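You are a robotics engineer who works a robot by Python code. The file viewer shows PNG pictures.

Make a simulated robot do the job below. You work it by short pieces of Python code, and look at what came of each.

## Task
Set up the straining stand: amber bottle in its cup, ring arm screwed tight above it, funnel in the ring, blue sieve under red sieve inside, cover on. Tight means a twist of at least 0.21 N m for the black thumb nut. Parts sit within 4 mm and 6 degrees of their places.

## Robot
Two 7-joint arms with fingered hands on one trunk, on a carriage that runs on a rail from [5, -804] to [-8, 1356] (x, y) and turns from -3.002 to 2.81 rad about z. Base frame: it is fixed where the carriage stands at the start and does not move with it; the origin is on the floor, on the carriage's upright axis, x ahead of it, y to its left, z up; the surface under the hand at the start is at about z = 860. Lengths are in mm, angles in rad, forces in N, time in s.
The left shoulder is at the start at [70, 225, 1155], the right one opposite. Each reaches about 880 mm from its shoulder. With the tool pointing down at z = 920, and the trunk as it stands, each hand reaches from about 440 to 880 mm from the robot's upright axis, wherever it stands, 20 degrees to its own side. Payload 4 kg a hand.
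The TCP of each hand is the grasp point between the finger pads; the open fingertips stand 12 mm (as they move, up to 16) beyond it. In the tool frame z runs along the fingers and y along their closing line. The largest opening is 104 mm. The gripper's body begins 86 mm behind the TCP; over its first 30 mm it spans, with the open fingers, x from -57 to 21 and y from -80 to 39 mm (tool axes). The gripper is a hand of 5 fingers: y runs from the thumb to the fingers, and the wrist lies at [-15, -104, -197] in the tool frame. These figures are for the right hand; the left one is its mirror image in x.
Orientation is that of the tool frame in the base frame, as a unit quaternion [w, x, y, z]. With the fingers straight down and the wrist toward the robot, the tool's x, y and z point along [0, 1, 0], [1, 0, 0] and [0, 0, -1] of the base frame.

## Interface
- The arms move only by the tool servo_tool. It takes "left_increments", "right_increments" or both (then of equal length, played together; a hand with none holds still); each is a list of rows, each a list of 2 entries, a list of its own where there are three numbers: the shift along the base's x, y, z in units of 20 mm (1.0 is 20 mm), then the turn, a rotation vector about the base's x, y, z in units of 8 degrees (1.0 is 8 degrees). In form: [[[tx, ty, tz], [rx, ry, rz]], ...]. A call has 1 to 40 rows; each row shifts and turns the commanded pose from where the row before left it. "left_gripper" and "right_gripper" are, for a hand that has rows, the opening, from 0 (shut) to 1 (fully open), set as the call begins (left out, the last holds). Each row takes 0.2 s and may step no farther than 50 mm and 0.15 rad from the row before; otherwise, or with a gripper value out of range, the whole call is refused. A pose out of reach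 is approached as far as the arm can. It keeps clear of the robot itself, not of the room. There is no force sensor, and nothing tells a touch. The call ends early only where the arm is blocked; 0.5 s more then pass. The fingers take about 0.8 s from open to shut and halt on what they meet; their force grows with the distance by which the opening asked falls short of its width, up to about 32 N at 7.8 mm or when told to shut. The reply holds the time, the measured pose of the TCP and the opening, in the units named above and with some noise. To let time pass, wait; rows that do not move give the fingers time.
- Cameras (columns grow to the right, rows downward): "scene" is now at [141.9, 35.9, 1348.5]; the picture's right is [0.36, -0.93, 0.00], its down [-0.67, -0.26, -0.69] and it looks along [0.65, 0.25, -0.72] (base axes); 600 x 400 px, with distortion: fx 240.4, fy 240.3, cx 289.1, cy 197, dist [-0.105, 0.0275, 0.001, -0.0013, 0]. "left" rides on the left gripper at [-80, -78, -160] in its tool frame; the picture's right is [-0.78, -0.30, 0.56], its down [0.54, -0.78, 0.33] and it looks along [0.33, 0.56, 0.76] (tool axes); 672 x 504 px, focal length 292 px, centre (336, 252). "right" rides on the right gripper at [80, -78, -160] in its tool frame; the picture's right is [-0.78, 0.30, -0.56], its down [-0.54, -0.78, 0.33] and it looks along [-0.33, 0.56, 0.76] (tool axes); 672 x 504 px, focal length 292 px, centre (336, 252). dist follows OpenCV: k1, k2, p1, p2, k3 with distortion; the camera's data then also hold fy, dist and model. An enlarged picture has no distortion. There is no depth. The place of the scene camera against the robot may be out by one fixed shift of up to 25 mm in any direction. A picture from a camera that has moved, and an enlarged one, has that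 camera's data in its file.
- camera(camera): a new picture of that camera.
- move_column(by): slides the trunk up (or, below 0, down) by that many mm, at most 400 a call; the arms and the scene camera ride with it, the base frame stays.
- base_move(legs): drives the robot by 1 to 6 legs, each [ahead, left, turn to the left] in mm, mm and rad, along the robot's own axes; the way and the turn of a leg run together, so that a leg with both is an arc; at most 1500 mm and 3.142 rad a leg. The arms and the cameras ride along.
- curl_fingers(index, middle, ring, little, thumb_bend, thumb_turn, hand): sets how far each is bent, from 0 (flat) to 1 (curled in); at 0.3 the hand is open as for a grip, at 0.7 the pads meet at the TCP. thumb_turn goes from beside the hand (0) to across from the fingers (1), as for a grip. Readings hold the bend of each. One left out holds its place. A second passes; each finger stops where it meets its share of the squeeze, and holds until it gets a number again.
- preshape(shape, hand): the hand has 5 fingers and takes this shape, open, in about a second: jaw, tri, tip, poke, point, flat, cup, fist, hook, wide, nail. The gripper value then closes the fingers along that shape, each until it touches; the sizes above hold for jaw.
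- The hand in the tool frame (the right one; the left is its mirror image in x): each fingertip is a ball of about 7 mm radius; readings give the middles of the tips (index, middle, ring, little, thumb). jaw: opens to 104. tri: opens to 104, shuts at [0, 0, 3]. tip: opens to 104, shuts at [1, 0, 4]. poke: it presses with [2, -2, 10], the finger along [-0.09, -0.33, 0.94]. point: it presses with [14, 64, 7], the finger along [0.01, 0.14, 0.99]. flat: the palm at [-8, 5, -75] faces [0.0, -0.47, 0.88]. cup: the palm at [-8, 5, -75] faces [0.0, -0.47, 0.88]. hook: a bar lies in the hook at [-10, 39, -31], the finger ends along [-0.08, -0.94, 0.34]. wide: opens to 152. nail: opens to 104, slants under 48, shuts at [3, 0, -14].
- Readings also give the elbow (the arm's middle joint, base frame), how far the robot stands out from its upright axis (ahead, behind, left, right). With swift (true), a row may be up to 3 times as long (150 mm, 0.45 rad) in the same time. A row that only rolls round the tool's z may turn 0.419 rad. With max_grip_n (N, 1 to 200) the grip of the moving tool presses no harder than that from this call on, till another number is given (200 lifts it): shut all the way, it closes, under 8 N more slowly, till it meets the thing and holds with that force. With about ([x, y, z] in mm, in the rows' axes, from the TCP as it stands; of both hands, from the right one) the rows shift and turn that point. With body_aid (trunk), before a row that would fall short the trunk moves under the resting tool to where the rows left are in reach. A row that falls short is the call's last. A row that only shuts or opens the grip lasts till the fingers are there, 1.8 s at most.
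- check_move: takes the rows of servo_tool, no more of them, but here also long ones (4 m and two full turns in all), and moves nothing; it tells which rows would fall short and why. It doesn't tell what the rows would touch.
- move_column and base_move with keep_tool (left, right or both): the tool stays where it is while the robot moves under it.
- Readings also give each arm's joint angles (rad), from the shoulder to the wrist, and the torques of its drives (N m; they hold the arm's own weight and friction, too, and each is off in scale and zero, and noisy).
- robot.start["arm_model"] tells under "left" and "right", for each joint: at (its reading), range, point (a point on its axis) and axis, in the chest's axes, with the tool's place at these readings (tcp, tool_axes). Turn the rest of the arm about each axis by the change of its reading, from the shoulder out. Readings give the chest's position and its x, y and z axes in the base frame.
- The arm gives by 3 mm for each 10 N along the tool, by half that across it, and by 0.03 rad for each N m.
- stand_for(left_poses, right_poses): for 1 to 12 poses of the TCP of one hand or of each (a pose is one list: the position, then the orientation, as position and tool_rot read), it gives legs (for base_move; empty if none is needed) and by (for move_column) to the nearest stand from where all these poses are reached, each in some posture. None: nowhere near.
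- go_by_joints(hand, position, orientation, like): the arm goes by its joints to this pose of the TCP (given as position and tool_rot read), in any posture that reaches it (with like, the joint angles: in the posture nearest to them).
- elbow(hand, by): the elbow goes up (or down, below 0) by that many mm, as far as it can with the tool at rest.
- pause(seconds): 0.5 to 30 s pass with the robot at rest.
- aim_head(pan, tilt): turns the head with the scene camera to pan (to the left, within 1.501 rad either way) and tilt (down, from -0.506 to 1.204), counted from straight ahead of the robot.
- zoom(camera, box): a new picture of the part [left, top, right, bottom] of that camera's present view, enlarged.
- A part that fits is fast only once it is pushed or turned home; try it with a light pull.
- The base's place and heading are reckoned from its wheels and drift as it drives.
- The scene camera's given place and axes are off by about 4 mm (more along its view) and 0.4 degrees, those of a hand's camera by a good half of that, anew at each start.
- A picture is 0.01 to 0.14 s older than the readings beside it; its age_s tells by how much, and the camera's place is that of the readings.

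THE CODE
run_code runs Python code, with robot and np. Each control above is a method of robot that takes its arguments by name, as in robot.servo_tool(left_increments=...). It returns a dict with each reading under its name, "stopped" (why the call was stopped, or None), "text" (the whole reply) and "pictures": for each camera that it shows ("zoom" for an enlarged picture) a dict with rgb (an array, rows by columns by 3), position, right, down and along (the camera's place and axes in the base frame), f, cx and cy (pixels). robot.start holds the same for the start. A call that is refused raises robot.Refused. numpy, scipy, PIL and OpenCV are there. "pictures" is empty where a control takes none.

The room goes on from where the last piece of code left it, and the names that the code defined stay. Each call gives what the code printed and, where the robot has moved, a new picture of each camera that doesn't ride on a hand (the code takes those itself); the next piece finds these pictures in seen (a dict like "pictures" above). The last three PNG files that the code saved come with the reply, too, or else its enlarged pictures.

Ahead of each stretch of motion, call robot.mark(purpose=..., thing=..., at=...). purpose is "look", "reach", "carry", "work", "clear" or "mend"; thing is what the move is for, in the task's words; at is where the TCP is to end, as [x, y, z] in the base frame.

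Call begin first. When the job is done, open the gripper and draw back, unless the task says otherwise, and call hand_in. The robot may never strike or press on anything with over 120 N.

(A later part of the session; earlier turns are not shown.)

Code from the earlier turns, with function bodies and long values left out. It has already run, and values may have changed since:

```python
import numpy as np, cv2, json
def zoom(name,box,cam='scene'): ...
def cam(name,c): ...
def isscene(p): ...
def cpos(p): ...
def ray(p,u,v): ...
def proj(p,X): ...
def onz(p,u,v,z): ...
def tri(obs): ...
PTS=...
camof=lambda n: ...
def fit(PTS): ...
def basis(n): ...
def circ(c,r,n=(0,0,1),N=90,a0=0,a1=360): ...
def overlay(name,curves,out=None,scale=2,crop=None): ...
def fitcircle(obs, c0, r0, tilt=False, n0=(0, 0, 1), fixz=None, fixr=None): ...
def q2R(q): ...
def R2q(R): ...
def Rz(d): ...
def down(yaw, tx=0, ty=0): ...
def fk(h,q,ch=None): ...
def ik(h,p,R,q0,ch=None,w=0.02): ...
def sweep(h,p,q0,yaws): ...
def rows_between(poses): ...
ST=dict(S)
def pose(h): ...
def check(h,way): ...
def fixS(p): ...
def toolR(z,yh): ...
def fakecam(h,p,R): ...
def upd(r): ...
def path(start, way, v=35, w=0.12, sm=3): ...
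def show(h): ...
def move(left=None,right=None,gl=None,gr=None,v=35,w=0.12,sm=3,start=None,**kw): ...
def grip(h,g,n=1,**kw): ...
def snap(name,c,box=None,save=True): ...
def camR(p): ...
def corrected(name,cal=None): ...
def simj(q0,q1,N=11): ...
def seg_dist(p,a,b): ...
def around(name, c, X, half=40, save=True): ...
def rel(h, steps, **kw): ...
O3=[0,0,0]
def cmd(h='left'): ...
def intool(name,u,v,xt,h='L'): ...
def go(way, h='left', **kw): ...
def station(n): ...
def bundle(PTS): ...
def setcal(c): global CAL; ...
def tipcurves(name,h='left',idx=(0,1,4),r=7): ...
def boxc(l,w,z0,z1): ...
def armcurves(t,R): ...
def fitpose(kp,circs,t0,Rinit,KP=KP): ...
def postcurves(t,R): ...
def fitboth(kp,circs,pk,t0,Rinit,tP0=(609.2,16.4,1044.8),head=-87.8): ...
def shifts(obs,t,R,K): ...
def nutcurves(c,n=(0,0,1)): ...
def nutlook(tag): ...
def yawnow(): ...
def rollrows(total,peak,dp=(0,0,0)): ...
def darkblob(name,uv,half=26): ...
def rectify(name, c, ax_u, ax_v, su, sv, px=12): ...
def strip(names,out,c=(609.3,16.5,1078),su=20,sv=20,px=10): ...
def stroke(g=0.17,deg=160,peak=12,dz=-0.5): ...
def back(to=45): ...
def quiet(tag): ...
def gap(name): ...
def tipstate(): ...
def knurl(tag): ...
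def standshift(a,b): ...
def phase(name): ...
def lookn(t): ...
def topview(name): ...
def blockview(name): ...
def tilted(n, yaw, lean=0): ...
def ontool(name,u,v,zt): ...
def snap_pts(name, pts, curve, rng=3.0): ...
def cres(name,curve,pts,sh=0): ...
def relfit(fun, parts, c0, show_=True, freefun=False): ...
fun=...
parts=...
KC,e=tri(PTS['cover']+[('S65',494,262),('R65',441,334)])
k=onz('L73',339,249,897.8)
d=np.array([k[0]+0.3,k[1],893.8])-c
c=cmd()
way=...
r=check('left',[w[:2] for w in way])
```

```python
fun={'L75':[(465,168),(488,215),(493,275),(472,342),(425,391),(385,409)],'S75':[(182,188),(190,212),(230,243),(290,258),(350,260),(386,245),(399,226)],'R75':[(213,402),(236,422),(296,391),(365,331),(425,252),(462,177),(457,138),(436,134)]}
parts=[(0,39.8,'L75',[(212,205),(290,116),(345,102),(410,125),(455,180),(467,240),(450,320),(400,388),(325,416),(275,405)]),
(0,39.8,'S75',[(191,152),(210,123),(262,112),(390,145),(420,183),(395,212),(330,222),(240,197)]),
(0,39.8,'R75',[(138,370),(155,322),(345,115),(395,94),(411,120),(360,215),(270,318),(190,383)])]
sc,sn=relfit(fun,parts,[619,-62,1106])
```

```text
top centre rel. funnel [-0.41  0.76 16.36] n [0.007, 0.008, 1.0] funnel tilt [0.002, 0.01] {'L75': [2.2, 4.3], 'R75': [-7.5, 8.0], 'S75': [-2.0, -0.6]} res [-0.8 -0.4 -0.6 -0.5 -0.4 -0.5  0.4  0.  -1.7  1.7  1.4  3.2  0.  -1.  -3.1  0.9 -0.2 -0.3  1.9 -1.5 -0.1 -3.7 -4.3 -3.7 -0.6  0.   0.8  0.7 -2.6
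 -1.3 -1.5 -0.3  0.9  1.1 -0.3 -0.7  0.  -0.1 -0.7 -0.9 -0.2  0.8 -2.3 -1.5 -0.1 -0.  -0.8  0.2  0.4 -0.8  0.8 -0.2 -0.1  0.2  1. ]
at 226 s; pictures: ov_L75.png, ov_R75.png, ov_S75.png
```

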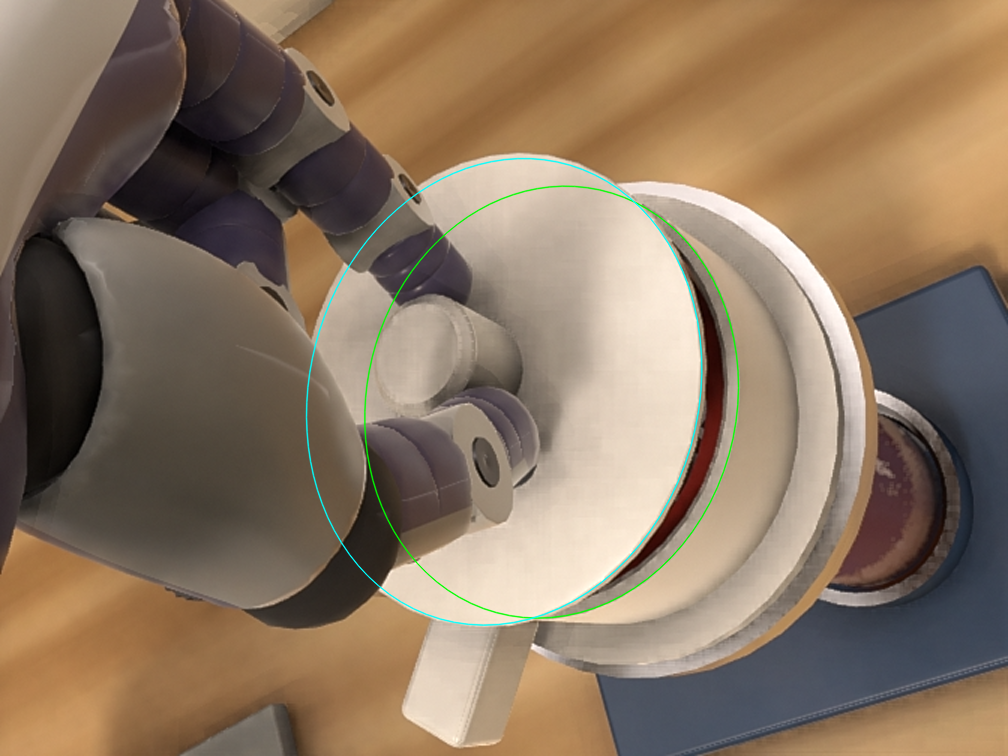

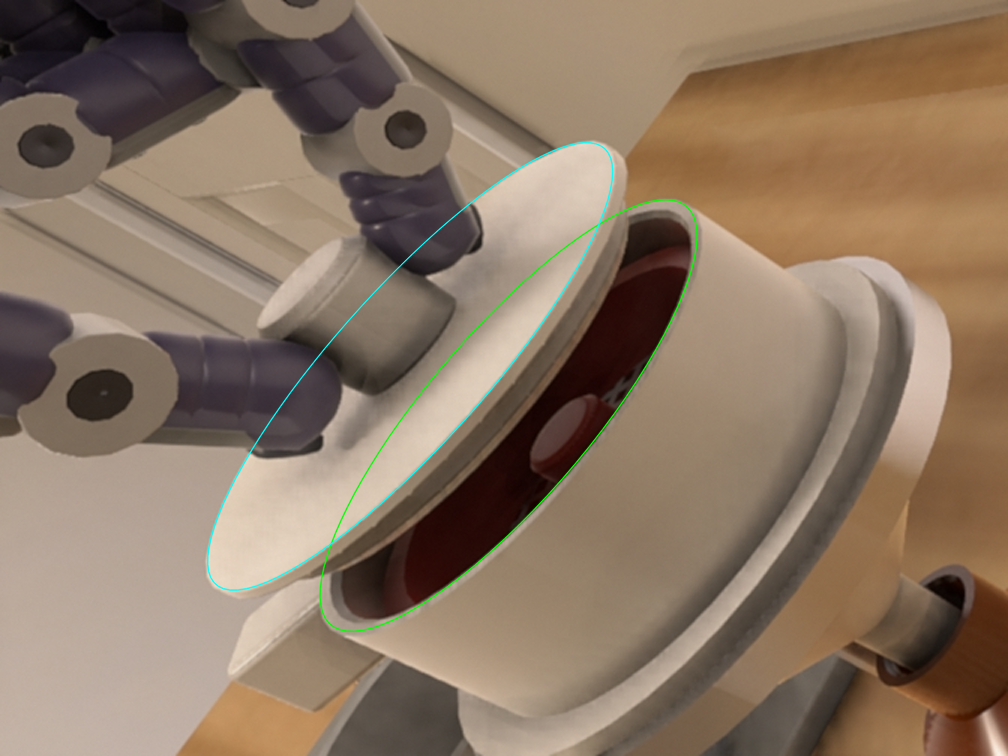

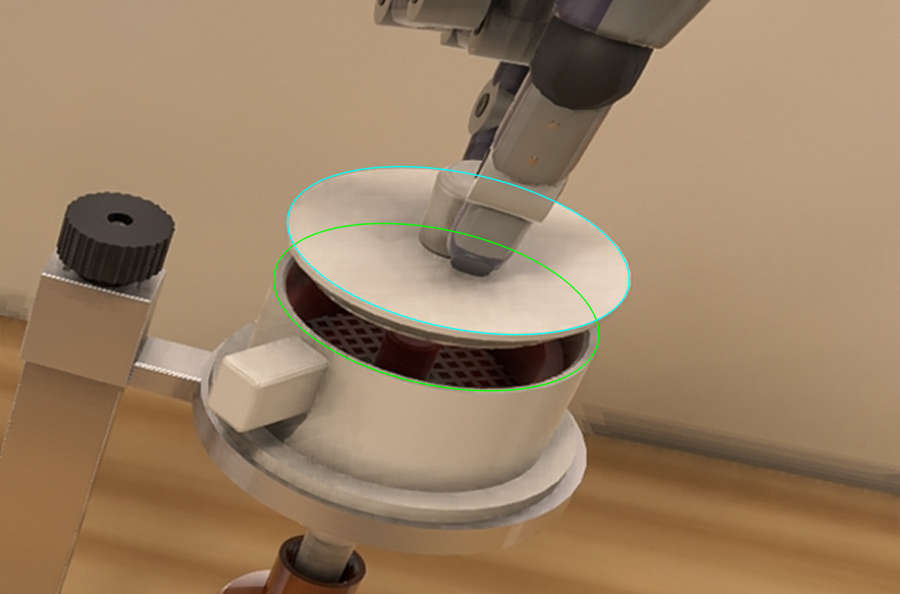

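```python
rel('left',[([0.8,-0.4,-3],O3,1),([0,0,-8],O3,3),([0,0,-3.5],O3,2)])
print(ST['left_fingertips'],cmd())
around('L76','left',[619,-62,1090],90);around('S76','scene',[619,-62,1085],34);around('R76','right',[619,-62,1090],60);
```

```text
left [ 618.9  -62.6 1102.7] yaw 0.0 z [-0.003, 0.0, -1.0] w 16.6 q [2.03, 0.105, -1.777, 1.342, 1.438, -1.312, 1.272] t 227.5
tq [18.24, 1.55, 5.16, -1.26, -0.84, 0.28, 0.25]
[[-1.4, 12.8, 4.0], [8.0, -2.0, -58.1], [25.2, -4.5, -64.2], [36.6, -5.9, -69.4], [-1.0, -15.2, 2.3]] [ 619.26  -62.88 1102.71]
at 228 s; pictures: scene, L76.png, S76.png, R76.png
```

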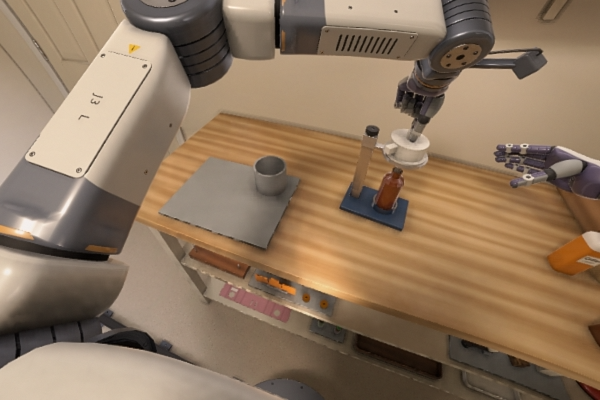

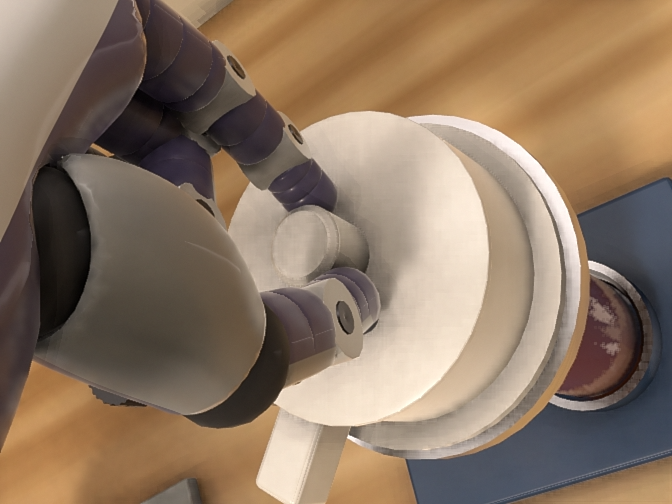

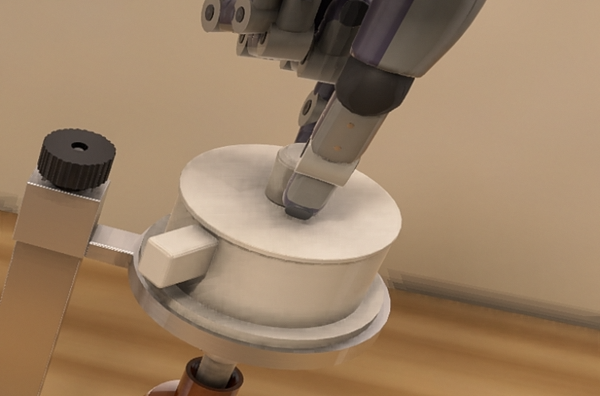

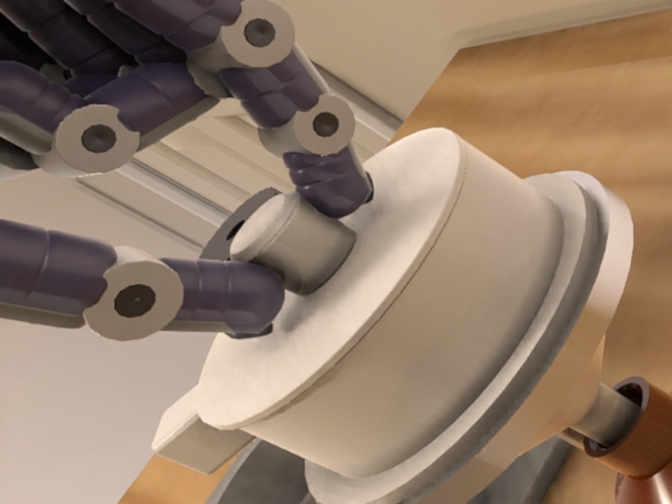

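```python
robot.mark(purpose='work',thing='cover',at=[619,-62.5,1101])
rel('left',[([0,0,-3],O3,2)]);print(cmd())
around('R77','right',[619,-62,1090],60,save=False)
robot.mark(purpose='clear',thing='cover',at=[520,130,1190])
rel('left',[([0,0,1.5],O3,1),(O3,O3,1)],left_gripper=0.42)
go([([618,-62,1150],down(0),22),([520,130,1190],down(-10))],gl=0.8)
around('S78','scene',[619,-45,985],60);around('R78','right',[619,-50,1050],70);around('L78','left',[619,-45,1020],70);
```

```text
left [ 617.6  -64.  1102.3] yaw 0.0 z [0.0, 0.0, -1.0] w 16.2 q [2.028, 0.103, -1.778, 1.34, 1.435, -1.311, 1.274] t 228.4
tq [16.41, 1.17, 4.77, -0.86, -0.44, 0.22, 0.21]
[ 619.52  -62.9  1099.88]
left [ 620.6  -64.  1101. ] yaw 0.0 z [-0.003, 0.0, -1.0] w 43.8 q [2.026, 0.103, -1.778, 1.339, 1.436, -1.311, 1.272] t 229.4
tq [18.11, 1.59, 5.72, -0.92, -0.79, 0.33, 0.2]
left [ 519.6  130.1 1190.9] yaw -10.1 z [0.004, -0.002, -1.0] w 81.6 q [2.224, 0.749, -1.653, 1.873, 1.602, -1.401, 0.979] t 232.1
at 232 s; pictures: scene, S78.png, R78.png, L78.png
```

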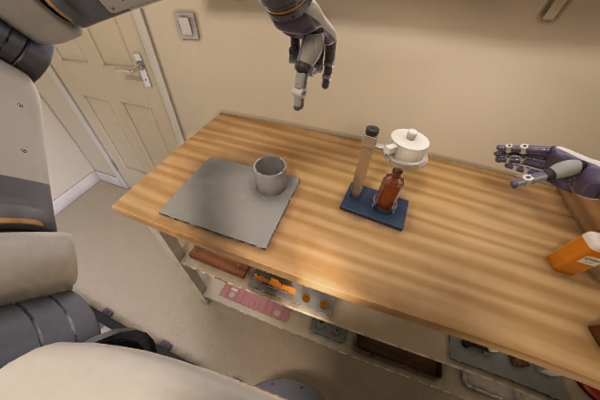

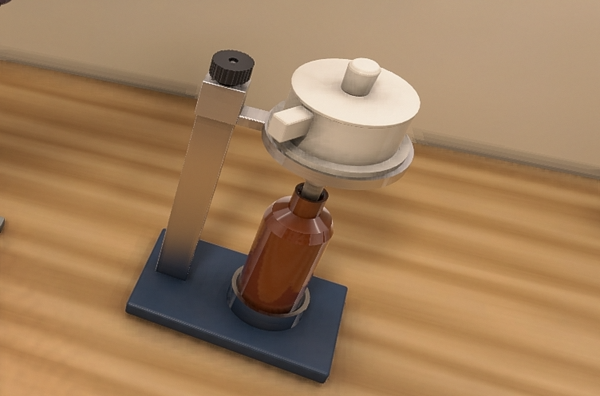

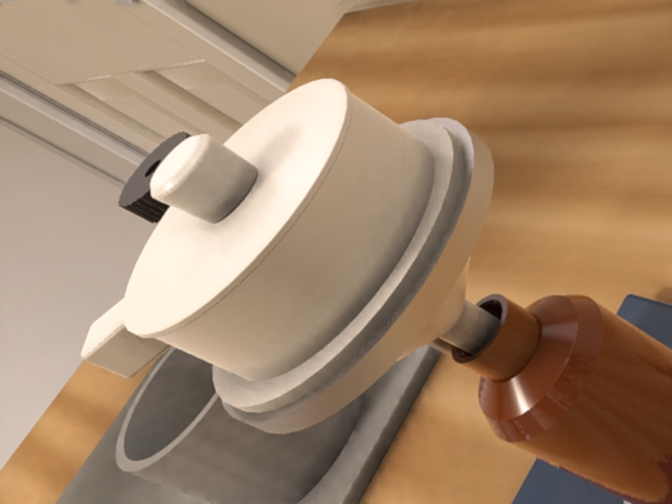

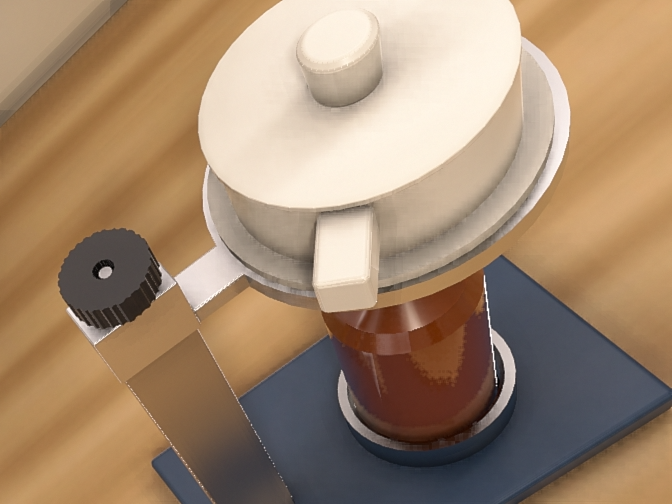

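```python
print('cover knob',tri([('S78',365,66),('R78',179,166),('L78',337,38)]))
print('cover');fitcircle({'S78':[(291,78),(335,58),(420,103),(368,124)],'L78':[(198,120),(225,35),(230,188),(320,207),(440,165),(515,65)]},[619,-62,1089],40,True,fixr=40)
print('ring');fitcircle({'S78':[(264,135),(413,152),(350,181),(290,165)],'L78':[(203,195),(225,255),(330,298),(450,275),(545,195),(568,110)]},[619,-62,1052.5],49.3,fixr=49.3)
print('cup');fitcircle({'S78':[(232,280),(245,305),(275,316),(303,311),(311,297)],'L78':[(337,390),(365,435),(425,452),(490,425),(516,370)]},[619,-62,896],32,fixr=32)
print('neck',tri([('S78',312,193),('R78',478,327)]),'nut',tri([('S78',233,61),('L78',103,269)]))
around('S79','scene',[622,-30,1065],34);around('L79','left',[627,18,1075],42);
```

```text
cover knob (array([ 617.  ,  -61.08, 1106.29]), array([0.85, 0.89, 0.06]))
cover
c [ 618.02  -61.08 1089.77] r 40.00 n [-0.01  0.06  1.  ] tilt 3.5 rms 0.94
ring
c [ 618.87  -63.26 1049.9 ] r 49.30 n [0. 0. 1.] tilt 0.0 rms 1.07
cup
c [618.57 -62.77 896.41] r 32.00 n [0. 0. 1.] tilt 0.0 rms 0.49
neck (array([ 618.11,  -62.69, 1001.02]), array([0.32, 0.32])) nut (array([ 626.97,   18.26, 1088.65]), array([0.03, 0.03]))
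at 232 s; pictures: S79.png, L79.png
```

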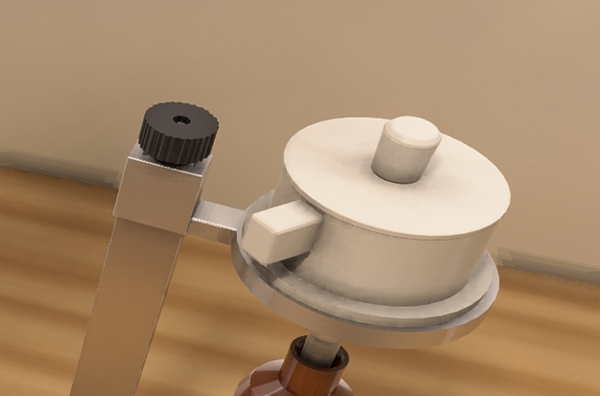

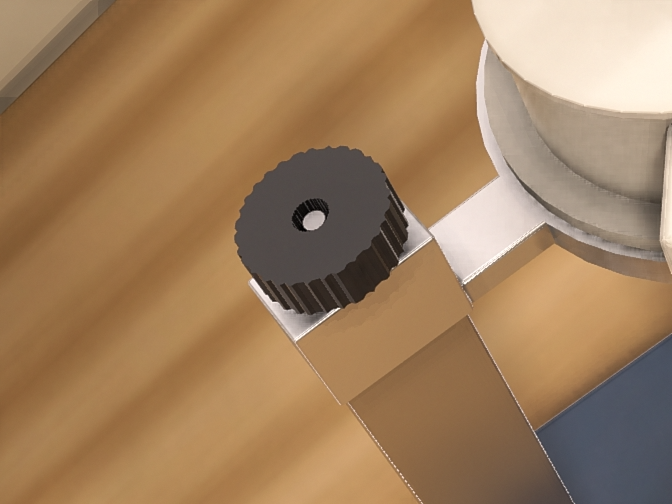

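Request:
hand_in()

```text
Handed in.
```

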